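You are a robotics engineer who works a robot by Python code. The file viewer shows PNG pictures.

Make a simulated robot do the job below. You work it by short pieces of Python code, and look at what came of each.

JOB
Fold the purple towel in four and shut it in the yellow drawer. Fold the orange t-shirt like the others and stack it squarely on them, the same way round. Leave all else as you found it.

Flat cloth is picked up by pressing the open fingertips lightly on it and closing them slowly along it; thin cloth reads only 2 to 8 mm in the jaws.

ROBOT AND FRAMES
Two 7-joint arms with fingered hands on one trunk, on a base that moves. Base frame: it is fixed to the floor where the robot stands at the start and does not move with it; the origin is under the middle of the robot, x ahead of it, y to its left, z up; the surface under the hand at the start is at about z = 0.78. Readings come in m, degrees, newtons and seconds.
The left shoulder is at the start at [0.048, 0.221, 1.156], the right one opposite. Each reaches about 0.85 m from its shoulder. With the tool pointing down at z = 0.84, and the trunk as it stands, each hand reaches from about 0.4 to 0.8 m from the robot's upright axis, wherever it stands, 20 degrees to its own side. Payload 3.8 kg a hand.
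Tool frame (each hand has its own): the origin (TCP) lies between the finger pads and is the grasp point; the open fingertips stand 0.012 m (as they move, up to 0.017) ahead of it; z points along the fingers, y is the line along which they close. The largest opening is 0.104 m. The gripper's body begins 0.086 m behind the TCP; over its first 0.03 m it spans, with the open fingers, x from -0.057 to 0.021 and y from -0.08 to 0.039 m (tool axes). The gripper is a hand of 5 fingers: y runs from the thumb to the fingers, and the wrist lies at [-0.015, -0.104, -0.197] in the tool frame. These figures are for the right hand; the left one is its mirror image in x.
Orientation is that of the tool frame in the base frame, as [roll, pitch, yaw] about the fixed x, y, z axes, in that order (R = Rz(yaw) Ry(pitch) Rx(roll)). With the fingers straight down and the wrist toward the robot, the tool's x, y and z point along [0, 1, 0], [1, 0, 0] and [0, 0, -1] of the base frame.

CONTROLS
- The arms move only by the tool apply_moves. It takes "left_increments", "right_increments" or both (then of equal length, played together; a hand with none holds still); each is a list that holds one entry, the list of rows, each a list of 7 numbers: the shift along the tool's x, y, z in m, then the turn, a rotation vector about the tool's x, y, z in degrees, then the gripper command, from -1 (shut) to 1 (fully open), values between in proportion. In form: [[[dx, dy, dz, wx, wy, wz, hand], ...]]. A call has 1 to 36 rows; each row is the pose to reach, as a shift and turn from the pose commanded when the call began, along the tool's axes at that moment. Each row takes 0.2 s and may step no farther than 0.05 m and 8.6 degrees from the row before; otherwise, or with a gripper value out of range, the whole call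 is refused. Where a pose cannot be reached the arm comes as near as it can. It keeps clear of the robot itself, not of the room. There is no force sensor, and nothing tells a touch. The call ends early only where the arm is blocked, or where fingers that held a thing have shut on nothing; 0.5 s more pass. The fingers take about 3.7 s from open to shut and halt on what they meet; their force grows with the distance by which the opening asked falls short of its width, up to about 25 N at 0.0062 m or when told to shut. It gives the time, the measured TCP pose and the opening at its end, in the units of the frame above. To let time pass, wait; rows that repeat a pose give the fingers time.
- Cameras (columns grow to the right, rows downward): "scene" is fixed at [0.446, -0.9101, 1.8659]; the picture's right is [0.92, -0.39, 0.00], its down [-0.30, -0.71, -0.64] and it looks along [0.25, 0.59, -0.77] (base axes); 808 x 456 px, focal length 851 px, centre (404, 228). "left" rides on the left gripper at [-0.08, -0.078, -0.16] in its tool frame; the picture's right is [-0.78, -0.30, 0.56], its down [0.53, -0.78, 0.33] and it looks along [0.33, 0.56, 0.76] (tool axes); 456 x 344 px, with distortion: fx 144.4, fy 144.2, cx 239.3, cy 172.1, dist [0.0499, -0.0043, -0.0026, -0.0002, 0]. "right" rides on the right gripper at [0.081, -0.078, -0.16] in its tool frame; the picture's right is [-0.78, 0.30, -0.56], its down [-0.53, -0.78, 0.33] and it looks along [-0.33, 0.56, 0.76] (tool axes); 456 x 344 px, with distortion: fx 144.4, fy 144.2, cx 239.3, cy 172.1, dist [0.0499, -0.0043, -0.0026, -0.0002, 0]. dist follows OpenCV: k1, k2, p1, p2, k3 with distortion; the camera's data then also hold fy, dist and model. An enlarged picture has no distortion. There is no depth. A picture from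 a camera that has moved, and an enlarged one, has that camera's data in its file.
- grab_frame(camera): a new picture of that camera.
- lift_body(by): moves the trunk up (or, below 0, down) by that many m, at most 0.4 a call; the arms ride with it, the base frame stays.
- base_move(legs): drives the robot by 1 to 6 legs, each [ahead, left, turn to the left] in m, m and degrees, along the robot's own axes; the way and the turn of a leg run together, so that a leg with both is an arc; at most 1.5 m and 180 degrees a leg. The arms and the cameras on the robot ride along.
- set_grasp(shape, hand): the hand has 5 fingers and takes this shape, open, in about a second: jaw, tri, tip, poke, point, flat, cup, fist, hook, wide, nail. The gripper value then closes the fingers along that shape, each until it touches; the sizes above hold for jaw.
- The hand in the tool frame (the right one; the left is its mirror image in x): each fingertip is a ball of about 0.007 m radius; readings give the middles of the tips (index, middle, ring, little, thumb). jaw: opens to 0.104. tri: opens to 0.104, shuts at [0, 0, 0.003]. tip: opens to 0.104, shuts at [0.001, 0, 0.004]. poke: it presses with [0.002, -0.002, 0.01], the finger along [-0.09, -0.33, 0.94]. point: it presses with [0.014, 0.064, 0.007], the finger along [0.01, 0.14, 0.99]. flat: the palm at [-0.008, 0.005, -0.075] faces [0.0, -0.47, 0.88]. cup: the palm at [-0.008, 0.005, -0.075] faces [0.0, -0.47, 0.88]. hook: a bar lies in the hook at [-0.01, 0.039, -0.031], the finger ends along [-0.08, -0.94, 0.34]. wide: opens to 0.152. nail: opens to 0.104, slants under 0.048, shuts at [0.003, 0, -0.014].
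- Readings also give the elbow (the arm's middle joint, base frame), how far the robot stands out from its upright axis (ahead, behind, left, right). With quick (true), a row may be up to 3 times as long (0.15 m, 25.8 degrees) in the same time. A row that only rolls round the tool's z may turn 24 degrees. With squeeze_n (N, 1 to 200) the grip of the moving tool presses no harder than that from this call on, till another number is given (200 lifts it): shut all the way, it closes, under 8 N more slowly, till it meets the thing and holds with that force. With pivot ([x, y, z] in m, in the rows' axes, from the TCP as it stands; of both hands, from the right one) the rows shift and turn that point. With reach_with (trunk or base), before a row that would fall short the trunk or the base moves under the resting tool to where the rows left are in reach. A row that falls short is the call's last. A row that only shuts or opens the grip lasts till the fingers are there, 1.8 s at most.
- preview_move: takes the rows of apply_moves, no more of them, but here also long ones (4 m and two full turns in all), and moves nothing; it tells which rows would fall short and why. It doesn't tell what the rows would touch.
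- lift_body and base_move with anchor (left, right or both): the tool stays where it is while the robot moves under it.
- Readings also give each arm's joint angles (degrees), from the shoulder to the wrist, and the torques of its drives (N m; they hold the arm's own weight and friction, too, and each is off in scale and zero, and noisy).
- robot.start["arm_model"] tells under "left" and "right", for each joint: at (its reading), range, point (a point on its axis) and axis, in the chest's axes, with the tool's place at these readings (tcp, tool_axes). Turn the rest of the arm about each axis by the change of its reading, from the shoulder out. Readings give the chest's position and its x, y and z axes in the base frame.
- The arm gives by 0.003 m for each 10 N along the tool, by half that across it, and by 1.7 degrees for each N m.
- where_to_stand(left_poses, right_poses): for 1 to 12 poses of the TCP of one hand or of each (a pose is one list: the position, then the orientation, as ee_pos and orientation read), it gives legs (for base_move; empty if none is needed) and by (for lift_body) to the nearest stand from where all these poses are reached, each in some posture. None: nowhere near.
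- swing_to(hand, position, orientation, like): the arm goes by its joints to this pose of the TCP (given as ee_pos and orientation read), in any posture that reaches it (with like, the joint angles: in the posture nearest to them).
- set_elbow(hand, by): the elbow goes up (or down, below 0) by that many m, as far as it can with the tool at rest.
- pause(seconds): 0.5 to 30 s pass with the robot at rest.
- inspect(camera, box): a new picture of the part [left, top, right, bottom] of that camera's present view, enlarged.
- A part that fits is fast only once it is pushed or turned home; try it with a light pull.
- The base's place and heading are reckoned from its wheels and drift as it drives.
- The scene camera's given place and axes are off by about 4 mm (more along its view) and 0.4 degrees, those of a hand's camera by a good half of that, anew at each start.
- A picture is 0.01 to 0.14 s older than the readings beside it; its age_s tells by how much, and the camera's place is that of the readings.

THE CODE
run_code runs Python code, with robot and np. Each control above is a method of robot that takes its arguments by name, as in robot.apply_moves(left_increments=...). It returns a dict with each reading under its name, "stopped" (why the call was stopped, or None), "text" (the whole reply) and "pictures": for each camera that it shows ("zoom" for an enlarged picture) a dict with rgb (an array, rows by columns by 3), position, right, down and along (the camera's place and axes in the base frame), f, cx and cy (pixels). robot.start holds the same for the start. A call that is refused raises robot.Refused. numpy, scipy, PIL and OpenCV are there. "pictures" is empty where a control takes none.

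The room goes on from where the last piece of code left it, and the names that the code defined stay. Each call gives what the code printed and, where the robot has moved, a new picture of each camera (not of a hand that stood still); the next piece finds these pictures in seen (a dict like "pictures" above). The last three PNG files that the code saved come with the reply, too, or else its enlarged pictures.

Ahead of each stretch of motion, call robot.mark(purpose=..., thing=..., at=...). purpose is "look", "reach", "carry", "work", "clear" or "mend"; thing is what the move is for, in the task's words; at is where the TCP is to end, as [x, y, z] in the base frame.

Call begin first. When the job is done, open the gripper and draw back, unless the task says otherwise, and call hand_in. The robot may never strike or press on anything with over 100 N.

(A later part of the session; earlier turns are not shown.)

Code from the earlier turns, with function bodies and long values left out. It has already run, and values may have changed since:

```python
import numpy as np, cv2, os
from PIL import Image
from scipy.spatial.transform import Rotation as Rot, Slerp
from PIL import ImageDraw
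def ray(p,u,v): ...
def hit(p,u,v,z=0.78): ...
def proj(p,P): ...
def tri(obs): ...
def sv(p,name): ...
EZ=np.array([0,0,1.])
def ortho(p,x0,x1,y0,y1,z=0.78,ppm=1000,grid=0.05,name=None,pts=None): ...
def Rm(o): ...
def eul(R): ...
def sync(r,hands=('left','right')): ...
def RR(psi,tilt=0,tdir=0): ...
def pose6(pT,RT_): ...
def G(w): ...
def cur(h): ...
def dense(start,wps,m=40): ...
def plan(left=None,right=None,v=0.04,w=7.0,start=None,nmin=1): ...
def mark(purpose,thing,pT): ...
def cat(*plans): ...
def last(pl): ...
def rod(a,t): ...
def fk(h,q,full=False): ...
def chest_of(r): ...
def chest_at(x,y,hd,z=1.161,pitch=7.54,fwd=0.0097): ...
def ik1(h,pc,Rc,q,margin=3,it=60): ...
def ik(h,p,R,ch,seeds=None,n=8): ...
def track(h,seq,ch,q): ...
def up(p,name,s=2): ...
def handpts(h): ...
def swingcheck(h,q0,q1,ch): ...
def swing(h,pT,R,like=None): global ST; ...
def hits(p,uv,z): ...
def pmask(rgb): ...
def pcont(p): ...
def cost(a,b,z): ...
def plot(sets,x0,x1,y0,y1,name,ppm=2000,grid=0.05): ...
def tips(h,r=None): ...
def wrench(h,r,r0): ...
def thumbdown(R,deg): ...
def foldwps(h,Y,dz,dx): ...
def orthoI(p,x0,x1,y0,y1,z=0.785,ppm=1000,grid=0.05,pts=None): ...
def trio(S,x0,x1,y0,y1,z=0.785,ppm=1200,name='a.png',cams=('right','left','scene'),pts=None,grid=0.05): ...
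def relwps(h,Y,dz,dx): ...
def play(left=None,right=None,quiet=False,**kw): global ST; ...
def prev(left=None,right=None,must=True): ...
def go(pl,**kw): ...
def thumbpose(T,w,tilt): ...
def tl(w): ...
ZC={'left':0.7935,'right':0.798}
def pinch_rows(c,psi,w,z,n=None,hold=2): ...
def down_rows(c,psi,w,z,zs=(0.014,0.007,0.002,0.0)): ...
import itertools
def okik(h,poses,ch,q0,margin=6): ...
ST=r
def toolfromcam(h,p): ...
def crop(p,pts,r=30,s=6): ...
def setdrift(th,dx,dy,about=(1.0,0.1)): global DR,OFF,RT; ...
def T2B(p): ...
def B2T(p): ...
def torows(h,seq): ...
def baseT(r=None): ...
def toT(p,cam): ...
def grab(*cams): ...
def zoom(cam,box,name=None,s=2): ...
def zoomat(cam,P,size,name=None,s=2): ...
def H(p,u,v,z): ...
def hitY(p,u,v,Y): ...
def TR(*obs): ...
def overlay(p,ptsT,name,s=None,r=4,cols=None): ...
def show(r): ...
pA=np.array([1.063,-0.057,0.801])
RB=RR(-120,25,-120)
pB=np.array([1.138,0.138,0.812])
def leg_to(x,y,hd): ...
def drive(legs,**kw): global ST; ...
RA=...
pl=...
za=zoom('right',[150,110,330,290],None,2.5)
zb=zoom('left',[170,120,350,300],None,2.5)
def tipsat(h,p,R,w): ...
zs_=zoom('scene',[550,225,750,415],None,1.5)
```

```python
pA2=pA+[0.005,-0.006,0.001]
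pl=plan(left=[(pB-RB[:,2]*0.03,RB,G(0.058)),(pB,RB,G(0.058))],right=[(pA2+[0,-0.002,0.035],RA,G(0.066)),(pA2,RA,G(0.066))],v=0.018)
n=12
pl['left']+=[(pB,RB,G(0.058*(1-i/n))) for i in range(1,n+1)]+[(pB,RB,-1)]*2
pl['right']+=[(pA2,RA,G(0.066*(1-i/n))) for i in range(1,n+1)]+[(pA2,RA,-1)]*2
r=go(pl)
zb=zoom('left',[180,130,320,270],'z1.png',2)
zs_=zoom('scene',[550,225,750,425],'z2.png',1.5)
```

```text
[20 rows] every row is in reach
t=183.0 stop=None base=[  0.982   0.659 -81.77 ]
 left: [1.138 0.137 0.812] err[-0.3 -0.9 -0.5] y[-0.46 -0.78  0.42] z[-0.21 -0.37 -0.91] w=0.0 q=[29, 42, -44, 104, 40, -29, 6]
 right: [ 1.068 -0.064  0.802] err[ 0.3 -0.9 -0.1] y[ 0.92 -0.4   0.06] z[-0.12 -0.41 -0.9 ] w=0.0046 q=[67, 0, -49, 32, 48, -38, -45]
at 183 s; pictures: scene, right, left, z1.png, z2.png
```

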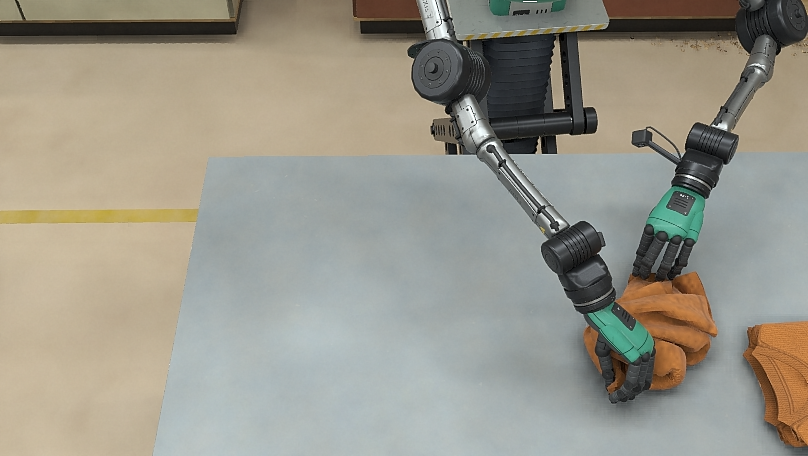

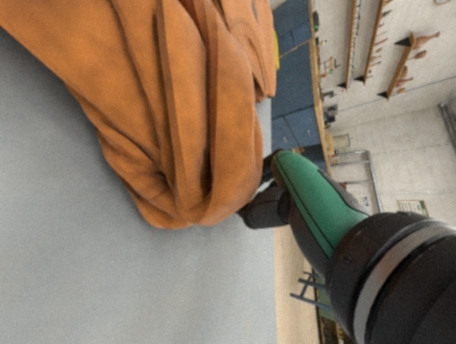

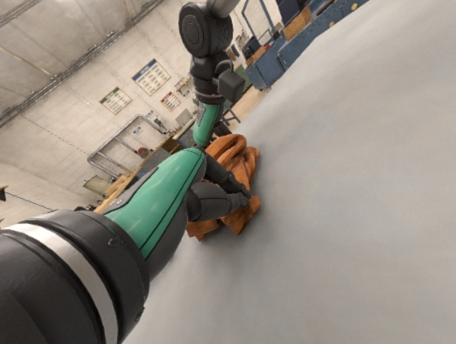

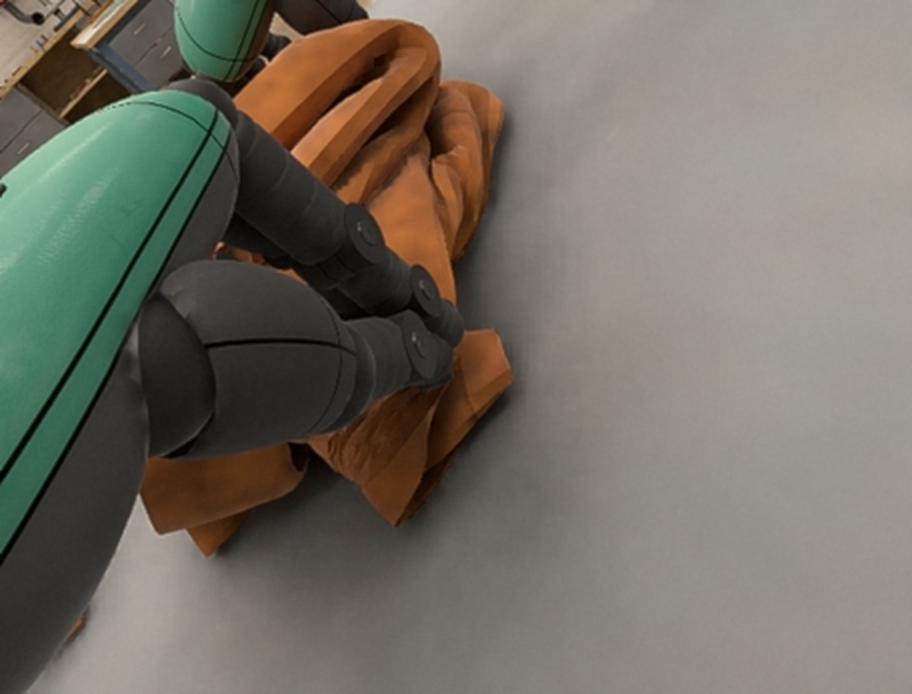

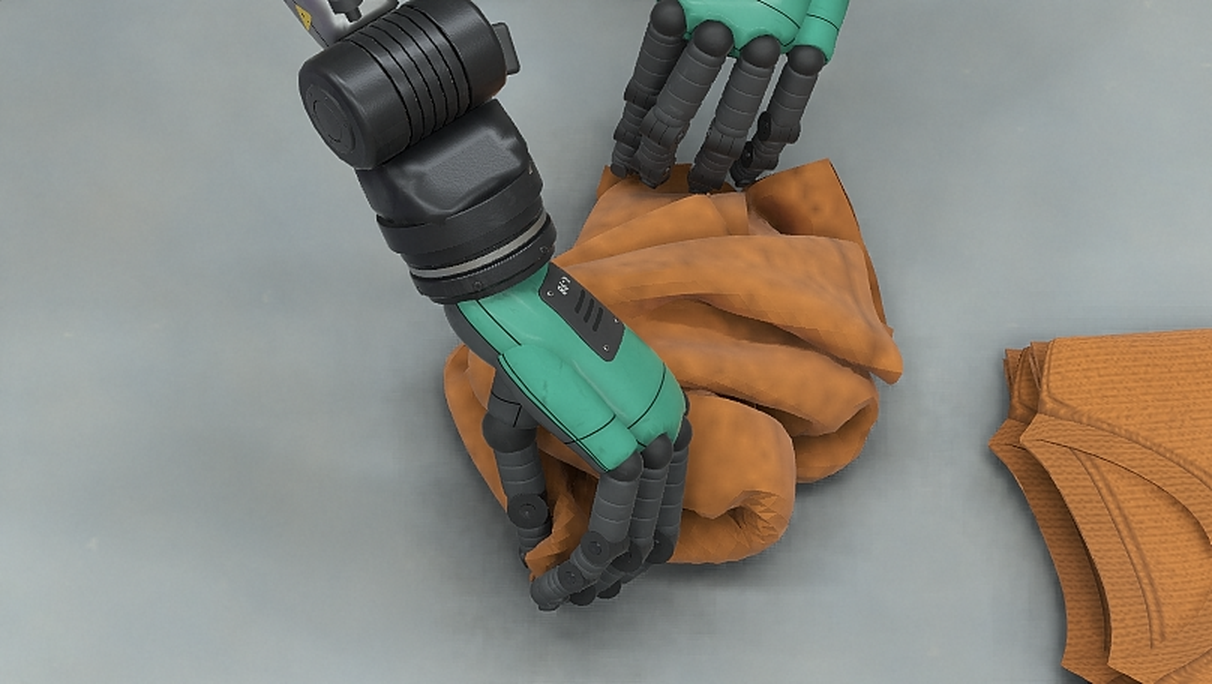

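```python
print(ST['left_fingertips'],tips('left').round(3))
for z in(0.79,0.80,0.815): print(z,H(zb,395,525,z),H(zb,512,380,z),H(zb,495,330,z),H(zb,330,440,z))
zc=zoom('right',[0,0,150,120],'z0.png',2)
```

```text
[[-0.0069, 0.0045, 0.0049], [0.0065, 0.0019, 0.0047], [0.0268, -0.0001, 0.0002], [0.0418, 0.001, -0.0124], [-0.0002, -0.001, 0.0029]] [[1.129 0.135 0.809]
 [1.141 0.131 0.808]
 [1.161 0.124 0.811]
 [1.176 0.12  0.823]
 [1.137 0.137 0.808]]
0.79 [1.174 0.149 0.79 ] [1.126 0.148 0.79 ] [1.118 0.129 0.79 ] [1.176 0.101 0.79 ]
0.8 [1.171 0.16  0.8  ] [1.127 0.159 0.8  ] [1.119 0.142 0.8  ] [1.173 0.116 0.8  ]
0.815 [1.167 0.176 0.815] [1.128 0.176 0.815] [1.121 0.161 0.815] [1.168 0.138 0.815]
at 183 s; pictures: z0.png
```

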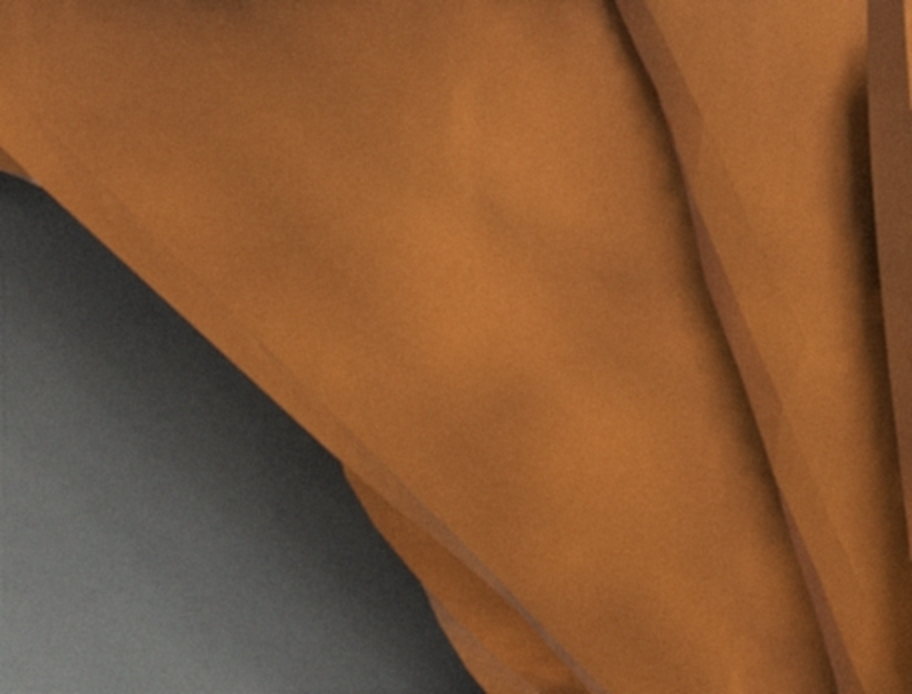

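```python
RB2=RR(-115,6,-115);pB2=np.array([1.144,0.136,0.7945])
mark('mend','orange t-shirt',pB2)
p,R=cur('left')
pl=plan(left=[(p+[0.003,0.004,0.035],RR(-118,16,-118),G(0.03)),(pB2+[0,0,0.055],RB2,G(0.06))],nmin=9)
pl['left']+=[(pB2+[0,0,d],RB2,G(0.06)) for d in(0.045,0.03,0.016,0.006,0.001,0)]
r=go(pl);zb=zoom('left',[180,130,320,270],'z0.png',1.5)
n=12
r=play(left=[(pB2,RB2,G(0.06*(1-i/n))) for i in range(1,n+1)]+[(pB2,RB2,-1)]*2)
zb=zoom('left',[180,130,320,270],'z1.png',2)
```

```text
[15 rows] every row is in reach
t=186.5 stop=None base=[  0.982   0.659 -81.77 ]
 left: [1.143 0.134 0.799] err[-1.4 -2.1  4.5] y[-0.42 -0.9   0.12] z[-0.05 -0.11 -0.99] w=0.0597 q=[40, 36, -48, 100, 38, -53, 13]
 right: [ 1.068 -0.063  0.802] err[-0.1 -0.3  0.3] y[ 0.92 -0.4   0.06] z[-0.12 -0.41 -0.9 ] w=0.0038 q=[67, 0, -49, 32, 48, -38, -45]
t=192.5 stop=None base=[  0.982   0.659 -81.77 ]
 left: [1.143 0.133 0.8  ] err[-1.3 -2.8  5.1] y[-0.42 -0.9   0.12] z[-0.05 -0.11 -0.99] w=0.0122 q=[40, 36, -48, 100, 39, -53, 13]
 right: [ 1.068 -0.063  0.802] err[-0.1 -0.5  0.4] y[ 0.92 -0.4   0.06] z[-0.12 -0.41 -0.9 ] w=0.0038 q=[67, 0, -49, 32, 48, -38, -45]
at 192 s; pictures: scene, left, z0.png, z1.png
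```

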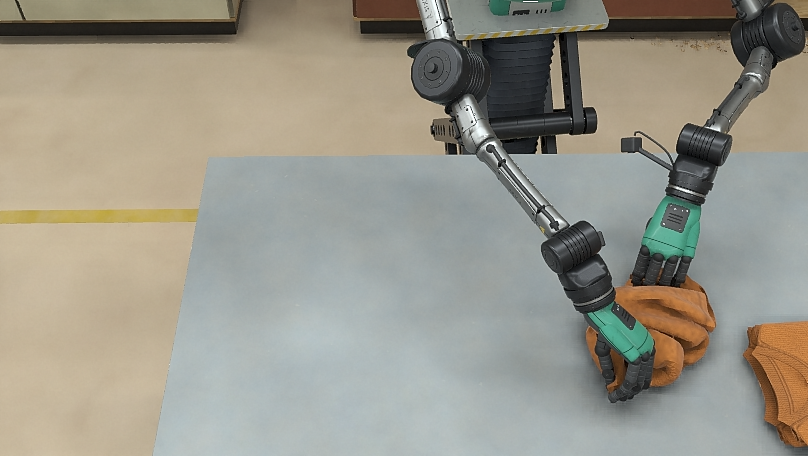

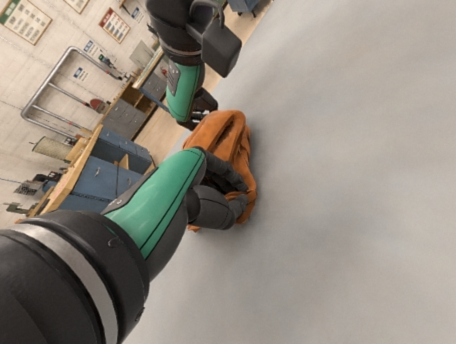

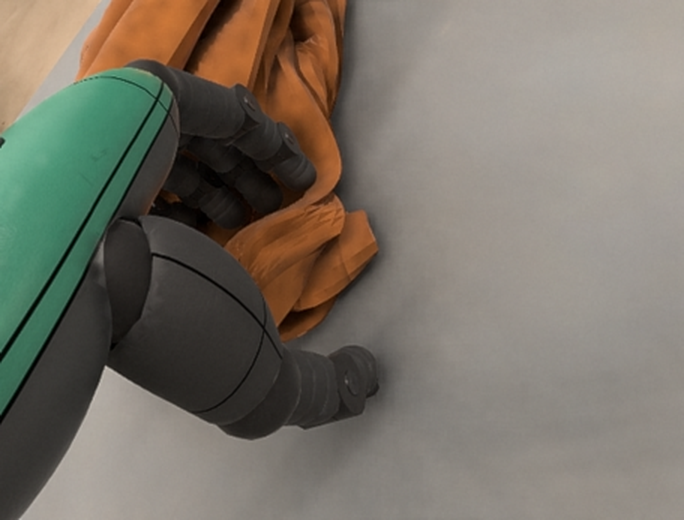

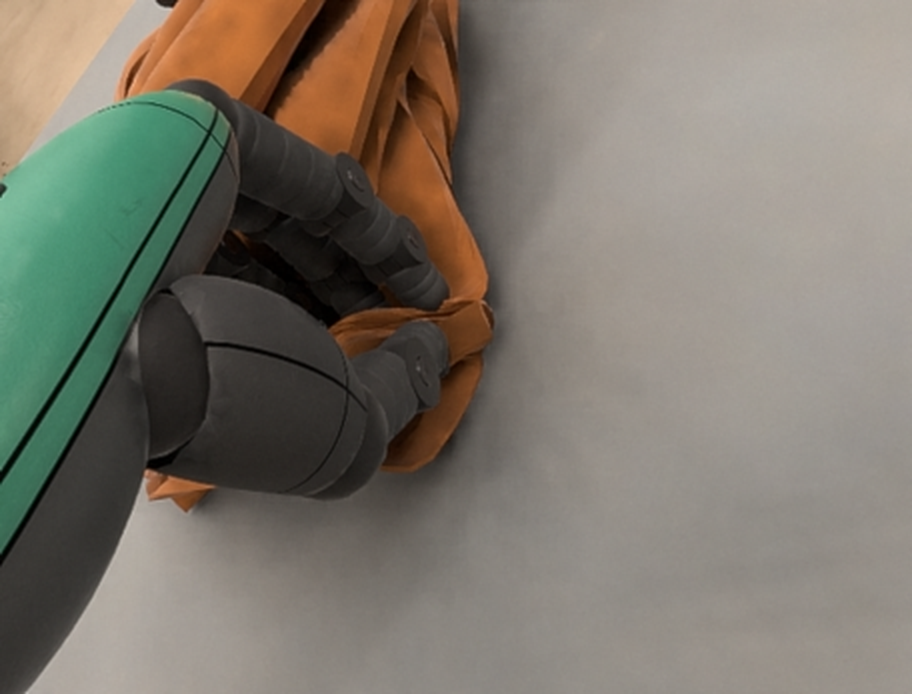

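```python
mark('work','orange t-shirt',[0.80,0.04,1.32])
pl=plan(left=[(np.array([1.125,0.14,0.93]),RR(-112,15,-105),-1),(np.array([1.11,0.10,1.13]),RR(-105,35,-95),-1),(np.array([1.11,0.075,1.32]),RR(-100,55,-90),-1)],
        right=[(np.array([0.98,-0.03,0.93]),RR(-40,28,-100),-1),(np.array([0.86,0.02,1.13]),RR(-60,40,-90),-1),(np.array([0.80,0.04,1.32]),RR(-72,55,-85),-1)],v=0.035)
r=go(pl)
zoom('scene',[380,0,720,400],'z0.png',2)
```

```text
[20 rows] every row is in reach
t=197.0 stop=None base=[  0.982   0.659 -81.77 ]
 left: [1.106 0.074 1.32 ] err[-4.3 -1.  -0.5] y[-0.18 -0.57  0.8 ] z[-0.   -0.82 -0.58] w=0.0061 q=[79, 20, -36, 110, 16, -73, 29]
 right: [0.803 0.04  1.319] err[ 2.6 -0.2 -0.7] y[ 0.28 -0.54  0.8 ] z[ 0.07 -0.82 -0.57] w=0.0 q=[65, 43, -12, 116, 33, -69, 15]
at 197 s; pictures: scene, right, left, z0.png
```

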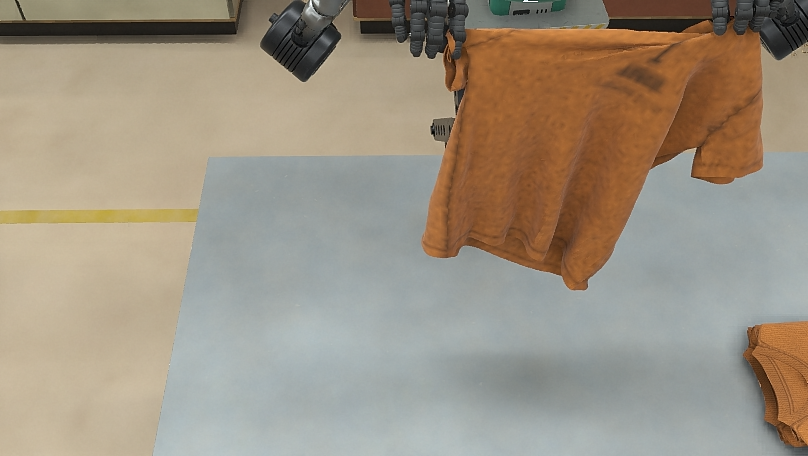

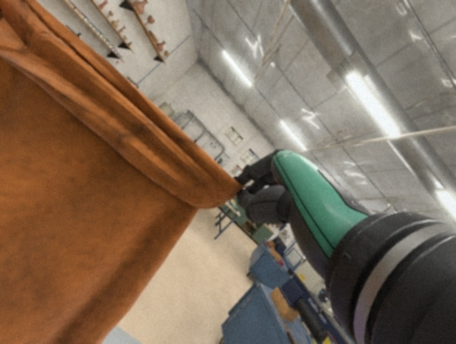

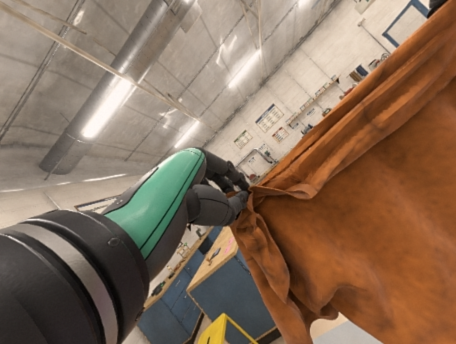

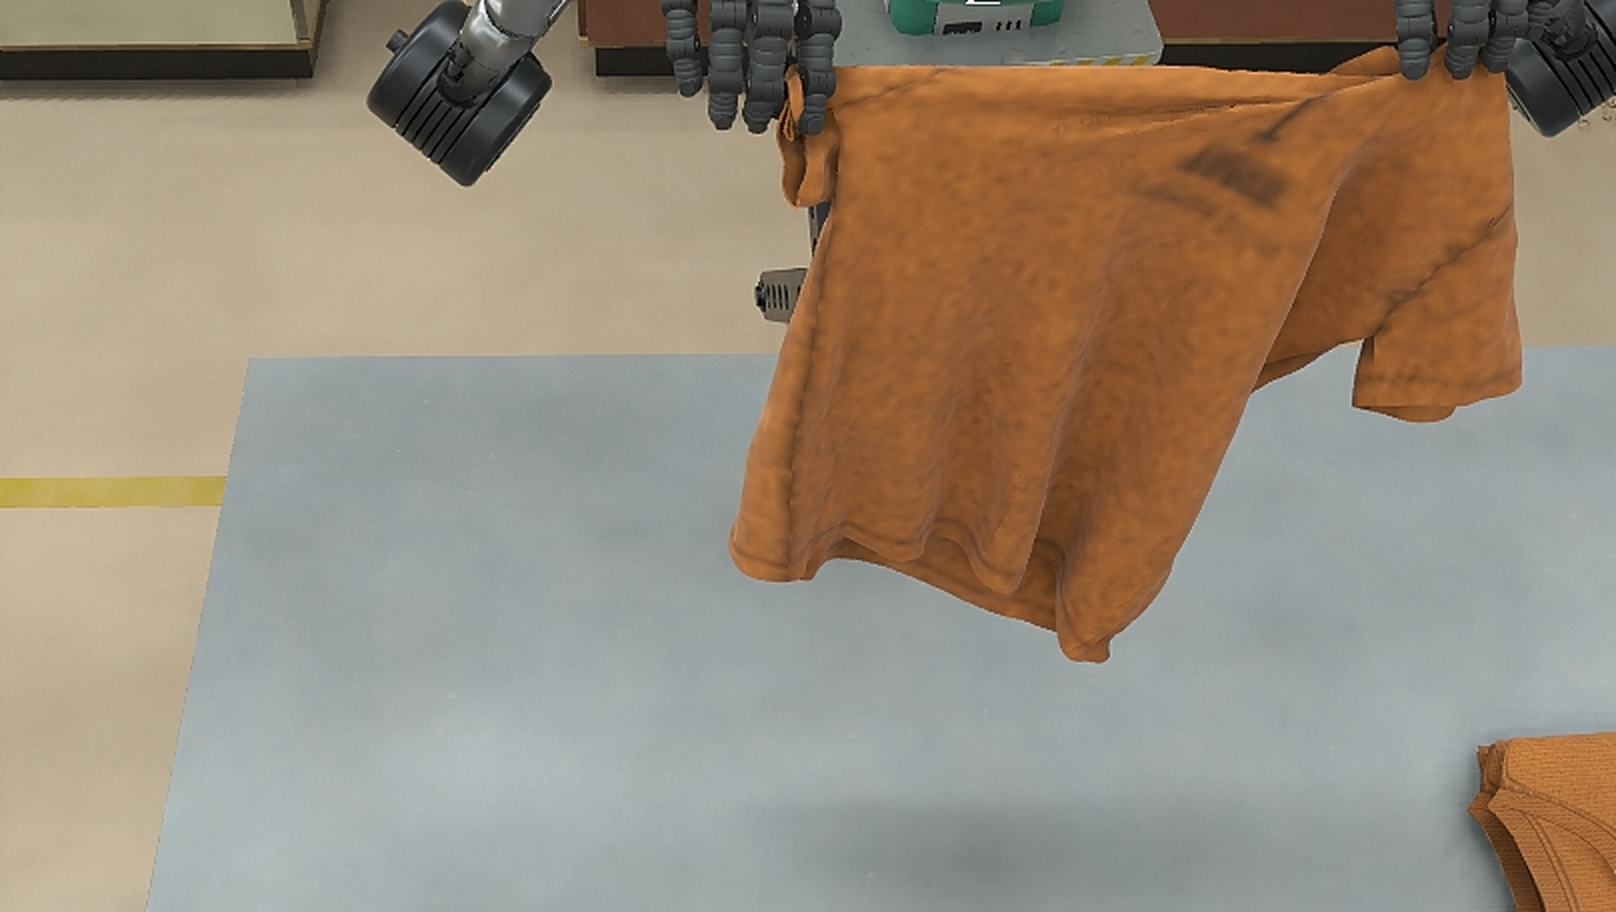

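```python
S=grab()
def facing(p,c,ex,ey,w,h,ppm,grid=0.05):
    """picture of a plane through c with axes ex (right), ey (up)"""
    xs=np.arange(-w/2,w/2,1/ppm);ys=np.arange(h/2,-h/2,-1/ppm);XX,YY=np.meshgrid(xs,ys)
    P=np.array(c)+XX[...,None]*np.array(ex)+YY[...,None]*np.array(ey)
    uv=np.nan_to_num(proj(p,P),nan=-99).astype(np.float32);I=Image.fromarray(cv2.remap(p['rgb'],uv[...,0]-0.5,uv[...,1]-0.5,cv2.INTER_CUBIC));d=ImageDraw.Draw(I,'RGBA')
    if grid:
        for x in np.arange(-np.floor(w/2/grid)*grid,w/2,grid): u=(x+w/2)*ppm;d.line([(u,0),(u,I.height)],fill=(255,255,255,50));d.text((u+2,2),f'{x:.2f}',fill=(255,255,0,255))
        for y in np.arange(-np.floor(h/2/grid)*grid,h/2,grid): v=(h/2-y)*ppm;d.line([(0,v),(I.width,v)],fill=(255,255,255,50));d.text((2,v+2),f'{c[2]+y:.2f}',fill=(255,255,0,255))
    return I
zs_=zoom('scene',[400,0,790,300])
c=[0.955,0.057,1.10];ex=np.array([0.303,0.034,0]);ex/=np.linalg.norm(ex)
facing(zs_,c,ex,EZ,0.5,0.56,1800).save('z0.png')
Image.fromarray(np.hstack([np.array(facing(S[k],[0.955,0.06,1.2],ex,EZ,0.5,0.36,1500)) for k in('right','left')])).save('z1.png')
```

```text
at 199 s; pictures: z0.png, z1.png
```

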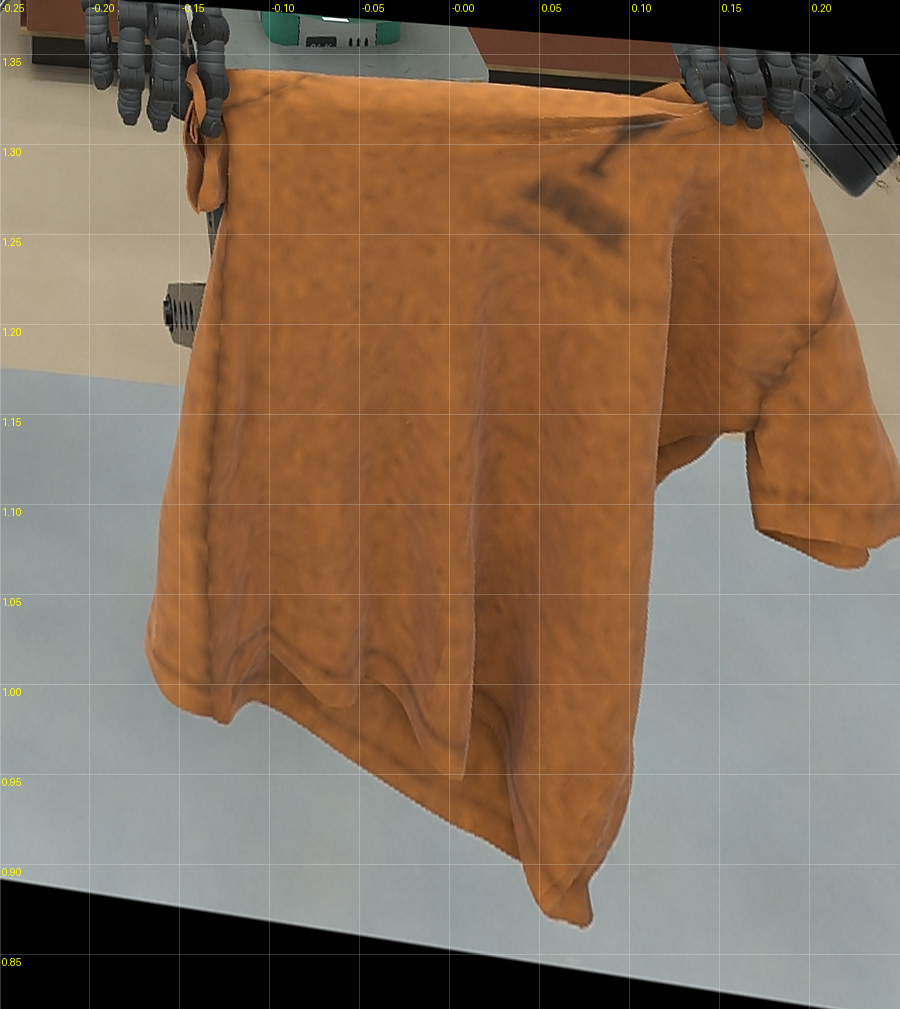

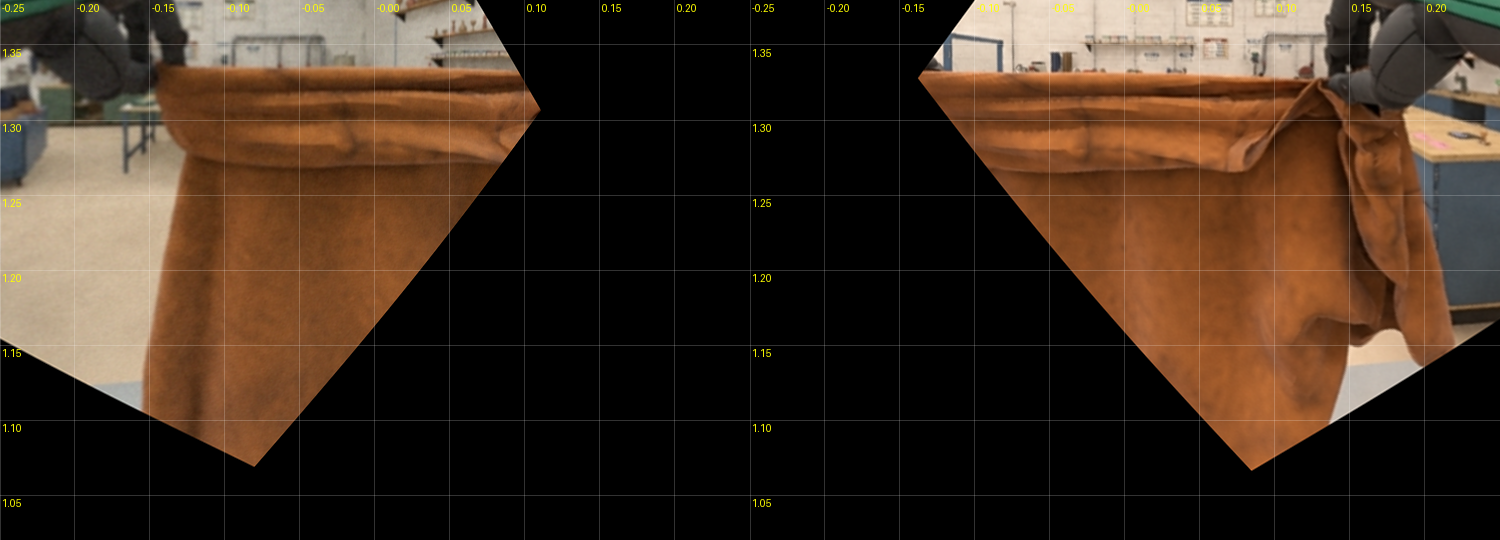

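```python
import inspect as _i
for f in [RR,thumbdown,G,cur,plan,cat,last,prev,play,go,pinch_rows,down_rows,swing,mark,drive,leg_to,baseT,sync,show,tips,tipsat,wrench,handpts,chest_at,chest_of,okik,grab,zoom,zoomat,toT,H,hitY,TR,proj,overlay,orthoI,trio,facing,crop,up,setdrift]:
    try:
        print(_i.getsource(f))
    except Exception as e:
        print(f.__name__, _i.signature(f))
S=grab('scene','left','right')
print(type(S))
```

```text
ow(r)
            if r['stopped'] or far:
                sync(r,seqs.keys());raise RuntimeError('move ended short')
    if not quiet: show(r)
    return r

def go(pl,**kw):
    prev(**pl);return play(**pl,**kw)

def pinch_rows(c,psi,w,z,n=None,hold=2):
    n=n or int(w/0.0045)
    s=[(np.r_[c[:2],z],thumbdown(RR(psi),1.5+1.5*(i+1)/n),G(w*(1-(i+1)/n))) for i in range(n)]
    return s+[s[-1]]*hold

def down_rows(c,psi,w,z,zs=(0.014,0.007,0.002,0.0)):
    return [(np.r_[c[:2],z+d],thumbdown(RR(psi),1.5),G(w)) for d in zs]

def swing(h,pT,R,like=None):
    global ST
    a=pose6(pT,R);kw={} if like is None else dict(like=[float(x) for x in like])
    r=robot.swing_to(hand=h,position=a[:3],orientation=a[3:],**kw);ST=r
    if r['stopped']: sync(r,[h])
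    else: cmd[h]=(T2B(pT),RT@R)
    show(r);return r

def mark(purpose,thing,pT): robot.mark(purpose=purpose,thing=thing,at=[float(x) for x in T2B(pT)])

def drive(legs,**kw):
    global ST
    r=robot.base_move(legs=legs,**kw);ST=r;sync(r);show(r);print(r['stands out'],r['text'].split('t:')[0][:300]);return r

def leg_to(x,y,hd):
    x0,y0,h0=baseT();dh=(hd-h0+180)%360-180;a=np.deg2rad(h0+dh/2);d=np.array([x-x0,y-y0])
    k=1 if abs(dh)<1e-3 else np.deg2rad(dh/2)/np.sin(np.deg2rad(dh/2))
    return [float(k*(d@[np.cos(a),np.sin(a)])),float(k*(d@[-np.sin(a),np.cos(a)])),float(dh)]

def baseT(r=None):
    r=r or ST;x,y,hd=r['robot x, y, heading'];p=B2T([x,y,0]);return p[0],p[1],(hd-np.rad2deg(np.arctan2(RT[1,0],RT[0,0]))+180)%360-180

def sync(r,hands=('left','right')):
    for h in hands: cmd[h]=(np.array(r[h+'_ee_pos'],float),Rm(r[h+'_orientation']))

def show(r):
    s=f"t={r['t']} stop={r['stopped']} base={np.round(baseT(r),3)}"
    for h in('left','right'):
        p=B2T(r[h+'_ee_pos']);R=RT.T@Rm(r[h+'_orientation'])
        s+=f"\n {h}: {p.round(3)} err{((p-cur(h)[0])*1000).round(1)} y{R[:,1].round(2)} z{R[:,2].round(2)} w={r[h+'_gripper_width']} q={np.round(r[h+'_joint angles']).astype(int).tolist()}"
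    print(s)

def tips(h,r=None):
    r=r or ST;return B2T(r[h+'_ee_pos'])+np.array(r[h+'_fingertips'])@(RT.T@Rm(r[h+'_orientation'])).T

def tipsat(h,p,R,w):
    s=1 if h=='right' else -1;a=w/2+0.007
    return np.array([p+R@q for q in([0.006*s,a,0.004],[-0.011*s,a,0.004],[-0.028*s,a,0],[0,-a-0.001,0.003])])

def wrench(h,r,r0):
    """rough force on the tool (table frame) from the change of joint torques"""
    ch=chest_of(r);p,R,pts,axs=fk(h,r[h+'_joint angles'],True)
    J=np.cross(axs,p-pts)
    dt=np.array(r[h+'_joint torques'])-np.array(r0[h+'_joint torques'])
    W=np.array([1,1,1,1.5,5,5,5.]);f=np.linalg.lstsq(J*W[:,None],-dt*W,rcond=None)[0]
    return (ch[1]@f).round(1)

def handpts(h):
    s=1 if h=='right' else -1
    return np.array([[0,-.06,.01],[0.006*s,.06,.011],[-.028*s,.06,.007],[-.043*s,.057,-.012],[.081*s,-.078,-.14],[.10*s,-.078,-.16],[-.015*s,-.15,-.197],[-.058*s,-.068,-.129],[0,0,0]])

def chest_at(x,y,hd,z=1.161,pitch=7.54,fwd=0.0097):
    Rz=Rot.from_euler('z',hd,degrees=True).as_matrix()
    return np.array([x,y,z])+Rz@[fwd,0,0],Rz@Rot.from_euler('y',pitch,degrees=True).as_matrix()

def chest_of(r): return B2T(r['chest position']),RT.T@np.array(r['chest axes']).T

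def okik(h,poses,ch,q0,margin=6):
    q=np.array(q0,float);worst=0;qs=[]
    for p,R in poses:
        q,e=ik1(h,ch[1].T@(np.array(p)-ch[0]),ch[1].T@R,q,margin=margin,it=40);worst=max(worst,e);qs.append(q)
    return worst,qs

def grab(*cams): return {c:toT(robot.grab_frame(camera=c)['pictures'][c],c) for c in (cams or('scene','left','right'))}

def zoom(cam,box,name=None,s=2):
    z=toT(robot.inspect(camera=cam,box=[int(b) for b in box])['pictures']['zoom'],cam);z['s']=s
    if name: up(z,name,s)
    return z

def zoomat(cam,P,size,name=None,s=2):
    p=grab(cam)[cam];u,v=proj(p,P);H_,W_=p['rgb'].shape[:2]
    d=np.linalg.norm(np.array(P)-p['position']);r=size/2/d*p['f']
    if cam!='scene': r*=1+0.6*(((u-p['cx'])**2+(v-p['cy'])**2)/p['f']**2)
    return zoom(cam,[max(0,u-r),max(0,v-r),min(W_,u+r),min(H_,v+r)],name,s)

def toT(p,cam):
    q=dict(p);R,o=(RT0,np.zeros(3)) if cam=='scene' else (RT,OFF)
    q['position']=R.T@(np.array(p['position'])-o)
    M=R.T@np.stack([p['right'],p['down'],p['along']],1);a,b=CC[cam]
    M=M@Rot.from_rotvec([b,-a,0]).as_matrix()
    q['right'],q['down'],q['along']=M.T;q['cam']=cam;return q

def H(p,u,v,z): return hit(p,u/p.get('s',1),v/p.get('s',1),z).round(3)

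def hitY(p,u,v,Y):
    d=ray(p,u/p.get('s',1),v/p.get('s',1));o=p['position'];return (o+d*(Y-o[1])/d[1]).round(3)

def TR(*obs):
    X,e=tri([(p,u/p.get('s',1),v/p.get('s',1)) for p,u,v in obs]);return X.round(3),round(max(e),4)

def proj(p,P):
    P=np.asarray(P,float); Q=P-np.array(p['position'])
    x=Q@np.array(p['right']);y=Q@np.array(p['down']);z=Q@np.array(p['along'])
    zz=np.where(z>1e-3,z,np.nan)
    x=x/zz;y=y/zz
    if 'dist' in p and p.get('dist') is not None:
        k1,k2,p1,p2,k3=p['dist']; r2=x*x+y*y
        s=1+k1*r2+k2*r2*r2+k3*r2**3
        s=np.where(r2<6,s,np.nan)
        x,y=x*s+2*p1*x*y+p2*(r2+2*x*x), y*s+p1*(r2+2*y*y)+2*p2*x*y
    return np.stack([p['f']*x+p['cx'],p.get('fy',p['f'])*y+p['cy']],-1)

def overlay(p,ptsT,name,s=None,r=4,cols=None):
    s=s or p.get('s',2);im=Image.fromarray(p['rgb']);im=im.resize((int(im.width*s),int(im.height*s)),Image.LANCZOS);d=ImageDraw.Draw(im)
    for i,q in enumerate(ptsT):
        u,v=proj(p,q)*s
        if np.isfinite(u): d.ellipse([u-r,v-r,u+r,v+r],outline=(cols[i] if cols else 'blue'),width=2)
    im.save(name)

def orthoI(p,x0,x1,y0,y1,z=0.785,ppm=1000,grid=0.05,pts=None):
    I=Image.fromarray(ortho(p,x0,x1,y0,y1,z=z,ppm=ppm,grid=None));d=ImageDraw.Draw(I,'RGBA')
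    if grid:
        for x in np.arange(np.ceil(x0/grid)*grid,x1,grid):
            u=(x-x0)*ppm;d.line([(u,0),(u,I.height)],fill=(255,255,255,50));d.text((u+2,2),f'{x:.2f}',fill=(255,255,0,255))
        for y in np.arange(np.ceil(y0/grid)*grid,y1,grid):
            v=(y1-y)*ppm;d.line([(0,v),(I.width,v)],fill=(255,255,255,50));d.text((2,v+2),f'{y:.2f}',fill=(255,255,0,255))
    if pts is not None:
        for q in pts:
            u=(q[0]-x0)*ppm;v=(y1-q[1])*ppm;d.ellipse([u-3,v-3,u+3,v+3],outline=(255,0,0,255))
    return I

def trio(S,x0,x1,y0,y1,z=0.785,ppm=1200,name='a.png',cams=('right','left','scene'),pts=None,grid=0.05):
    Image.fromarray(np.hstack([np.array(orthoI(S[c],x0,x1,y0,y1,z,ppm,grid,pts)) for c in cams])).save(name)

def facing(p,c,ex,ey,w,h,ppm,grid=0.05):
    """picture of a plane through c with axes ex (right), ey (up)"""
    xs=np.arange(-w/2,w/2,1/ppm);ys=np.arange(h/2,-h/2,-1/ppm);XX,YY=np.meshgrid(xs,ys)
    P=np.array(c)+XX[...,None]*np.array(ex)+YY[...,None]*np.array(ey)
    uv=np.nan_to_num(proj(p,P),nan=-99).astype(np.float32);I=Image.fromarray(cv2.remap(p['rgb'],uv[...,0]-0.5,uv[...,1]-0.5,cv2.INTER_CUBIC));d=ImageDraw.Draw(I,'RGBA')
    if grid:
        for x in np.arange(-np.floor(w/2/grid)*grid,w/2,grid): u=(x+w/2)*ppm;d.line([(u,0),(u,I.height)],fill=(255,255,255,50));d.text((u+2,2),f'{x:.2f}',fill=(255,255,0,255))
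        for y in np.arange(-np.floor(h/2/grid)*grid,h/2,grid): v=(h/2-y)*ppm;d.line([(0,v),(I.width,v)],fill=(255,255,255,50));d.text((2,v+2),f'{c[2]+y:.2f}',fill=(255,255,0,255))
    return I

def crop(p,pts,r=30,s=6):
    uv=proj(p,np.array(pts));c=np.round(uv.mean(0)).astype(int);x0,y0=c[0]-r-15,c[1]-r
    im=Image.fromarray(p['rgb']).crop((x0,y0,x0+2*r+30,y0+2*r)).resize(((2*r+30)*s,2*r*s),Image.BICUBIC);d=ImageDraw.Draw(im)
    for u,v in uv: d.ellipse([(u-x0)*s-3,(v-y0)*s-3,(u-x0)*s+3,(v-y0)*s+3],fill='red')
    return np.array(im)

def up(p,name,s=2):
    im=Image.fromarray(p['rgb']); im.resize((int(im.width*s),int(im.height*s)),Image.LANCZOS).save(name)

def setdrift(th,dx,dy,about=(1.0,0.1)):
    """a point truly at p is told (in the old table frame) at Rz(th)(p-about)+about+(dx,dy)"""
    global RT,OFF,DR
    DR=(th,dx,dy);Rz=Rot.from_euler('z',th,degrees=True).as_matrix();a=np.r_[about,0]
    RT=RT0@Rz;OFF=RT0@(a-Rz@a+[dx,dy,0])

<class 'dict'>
at 199 s; pictures: none, as the robot has not moved
```

```python
up(S['scene'],'a.png',2);up(S['left'],'b.png',2);up(S['right'],'c.png',2)
show(ST)
```

```text
t=197.0 stop=None base=[  0.982   0.659 -81.77 ]
 left: [1.106 0.074 1.32 ] err[-4.3 -1.  -0.5] y[-0.18 -0.57  0.8 ] z[-0.   -0.82 -0.58] w=0.0061 q=[79, 20, -36, 110, 16, -73, 29]
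 right: [0.803 0.04  1.319] err[ 2.6 -0.2 -0.7] y[ 0.28 -0.54  0.8 ] z[ 0.07 -0.82 -0.57] w=0.0 q=[65, 43, -12, 116, 33, -69, 15]
at 199 s; pictures: a.png, b.png, c.png
```

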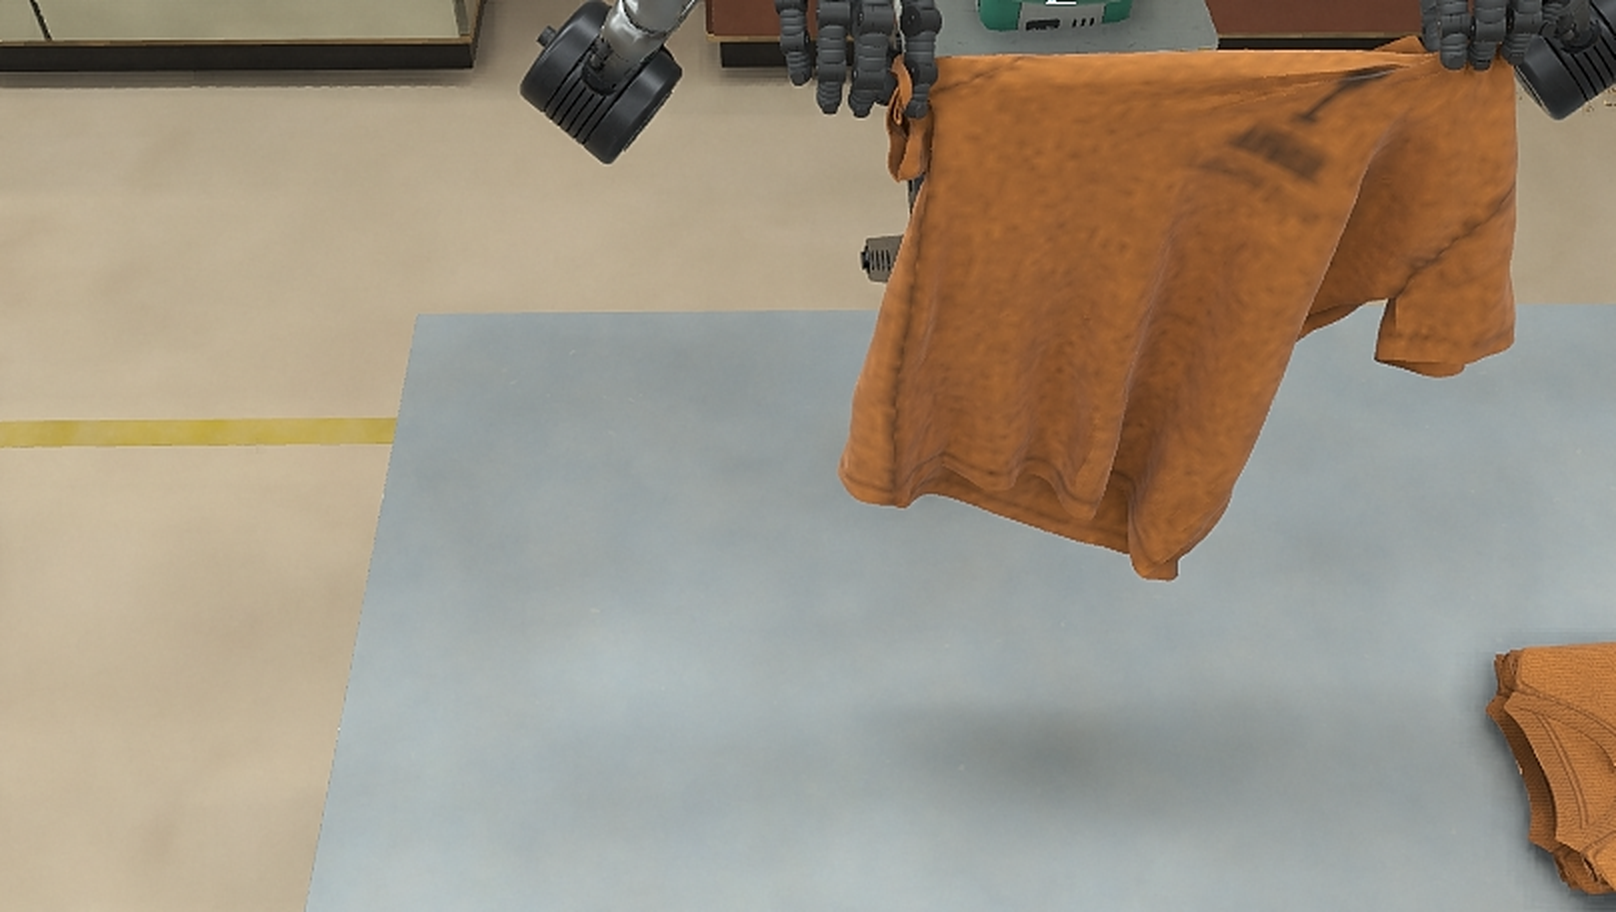

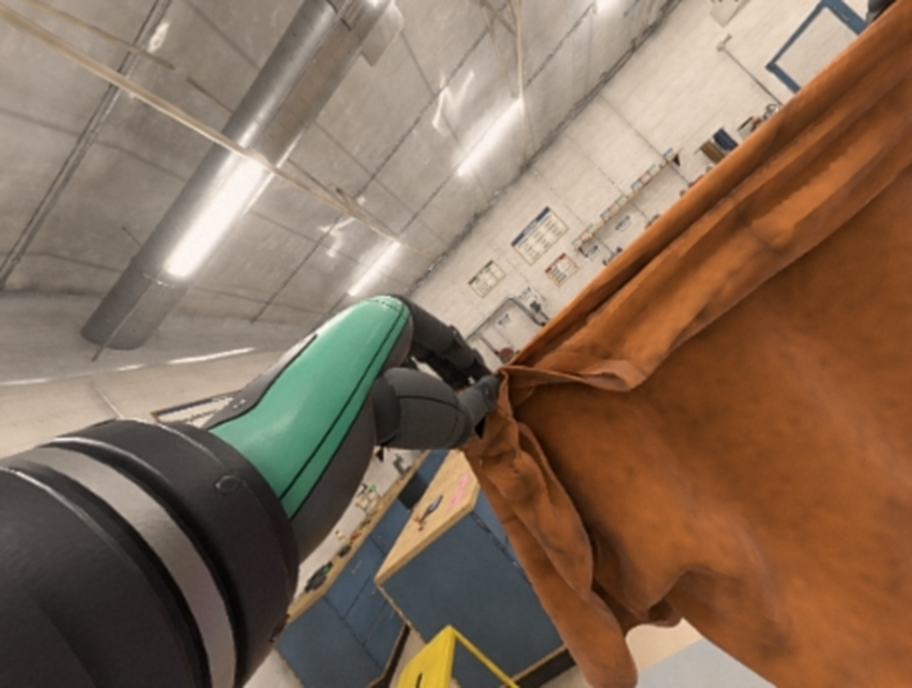

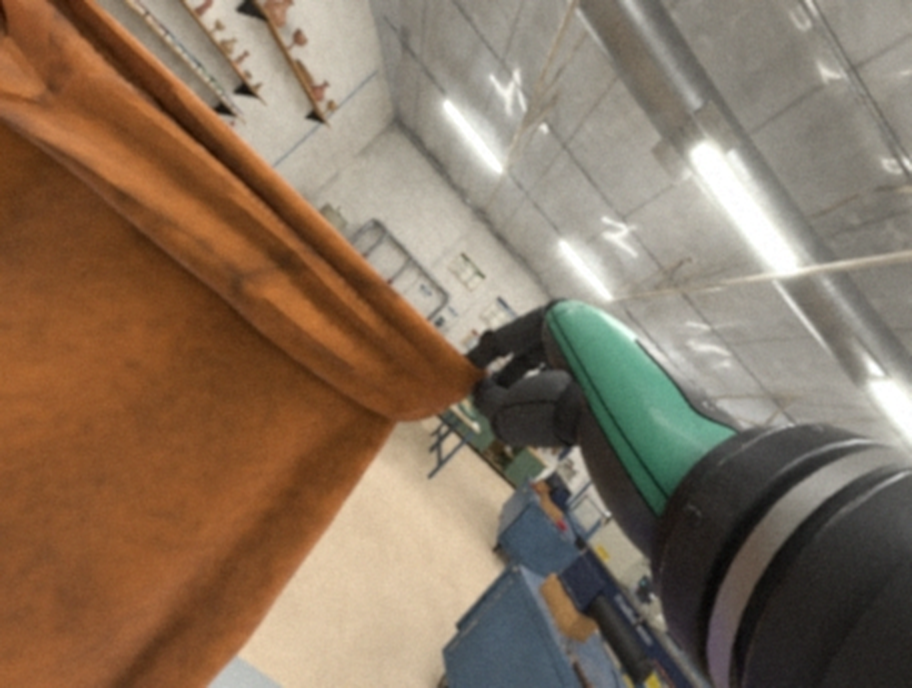

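```python
print(ST['stands out']); print(chest_of(ST), ST['chest position'])
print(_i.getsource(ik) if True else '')
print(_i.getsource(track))
print(ZC)
qL=ST['left_joint angles'];qR=ST['right_joint angles']
ch=chest_at(0.86,0.67,-93)
def tst(h,ps,q0,ch=ch):
    e,qs=okik(h,ps,ch,q0);print(h,round(e,4),np.round(qs[0]).astype(int),np.round(qs[-1]).astype(int));return qs[-1]
def line(p0,R0,p1,R1,n=8):
    s=Slerp([0,1],Rot.from_matrix([R0,R1]));return [(np.array(p0)*(1-u)+np.array(p1)*u,s(u).as_matrix()) for u in np.linspace(0,1,n)]
q1=tst('left',line((0.94,0.07,1.32),RR(-110,55,-100),(0.89,-0.06,1.26),RR(-105,45,-95)),qL)
q2=tst('right',line((0.64,0.09,1.32),RR(-82,55,-95),(0.60,-0.06,1.18),RR(-80,45,-95)),qR)
tst('left',line((0.89,-0.06,1.26),RR(-105,45,-95),(0.89,0.27,0.88),RR(-110,0,-95)),q1)
tst('right',line((0.60,-0.06,1.18),RR(-80,45,-95),(0.60,0.27,0.82),RR(-80,0,-95)),q2)
```

```text
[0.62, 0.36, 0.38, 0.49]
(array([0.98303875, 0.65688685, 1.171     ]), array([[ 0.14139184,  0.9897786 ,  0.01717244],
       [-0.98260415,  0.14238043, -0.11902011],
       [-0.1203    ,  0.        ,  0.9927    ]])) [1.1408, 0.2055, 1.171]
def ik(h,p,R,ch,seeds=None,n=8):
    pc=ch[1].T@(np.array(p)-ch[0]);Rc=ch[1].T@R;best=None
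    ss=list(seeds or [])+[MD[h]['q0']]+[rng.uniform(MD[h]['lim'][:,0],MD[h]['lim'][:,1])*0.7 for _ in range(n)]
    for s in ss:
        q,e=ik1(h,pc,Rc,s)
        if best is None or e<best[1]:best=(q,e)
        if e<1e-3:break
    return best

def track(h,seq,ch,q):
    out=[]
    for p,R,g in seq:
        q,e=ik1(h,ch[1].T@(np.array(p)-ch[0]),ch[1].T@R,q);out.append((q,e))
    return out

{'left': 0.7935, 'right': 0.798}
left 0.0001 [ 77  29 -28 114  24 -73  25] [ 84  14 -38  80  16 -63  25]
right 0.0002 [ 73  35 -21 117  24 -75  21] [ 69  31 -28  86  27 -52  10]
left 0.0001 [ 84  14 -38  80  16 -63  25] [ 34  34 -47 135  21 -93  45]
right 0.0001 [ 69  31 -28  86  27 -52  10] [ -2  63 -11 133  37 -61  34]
at 199 s; pictures: none, as the robot has not moved
```

```python
mark('carry','orange t-shirt',(0.89,0.27,0.88))
drive([leg_to(0.87,0.67,-93)])
pl=plan(left=[((0.895,-0.05,1.28),RR(-107,45,-95),-1)],right=[((0.603,-0.05,1.195),RR(-80,45,-95),-1)],v=0.03)
r=go(pl)
S=grab();up(S['scene'],'a.png',2);up(S['left'],'b.png',2);up(S['right'],'c.png',2)
```

```text
t=200.9 stop=None base=[  0.869   0.673 -93.37 ]
 left: [0.874 0.072 1.32 ] err[0. 0. 0.] y[-0.29 -0.52  0.8 ] z[-0.16 -0.8  -0.58] w=0.0046 q=[79, 20, -36, 110, 16, -73, 29]
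 right: [0.567 0.099 1.32 ] err[0. 0. 0.] y[ 0.15 -0.58  0.8 ] z[-0.09 -0.81 -0.57] w=0.0 q=[64, 43, -11, 116, 32, -69, 15]
[0.62, 0.36, 0.38, 0.5] 
[8 rows] every row is in reach
t=203.2 stop=None base=[  0.87    0.673 -93.37 ]
 left: [ 0.896 -0.05   1.28 ] err[ 0.6 -0.   0. ] y[-0.27 -0.67  0.69] z[-0.07 -0.7  -0.71] w=0.0042 q=[85, 14, -37, 80, 18, -64, 22]
 right: [ 0.606 -0.05   1.197] err[2.9 0.2 2.3] y[ 0.2  -0.7   0.69] z[-0.06 -0.71 -0.7 ] w=0.0 q=[68, 29, -25, 86, 27, -53, 8]
at 204 s; pictures: scene, right, left, a.png, b.png, c.png
```

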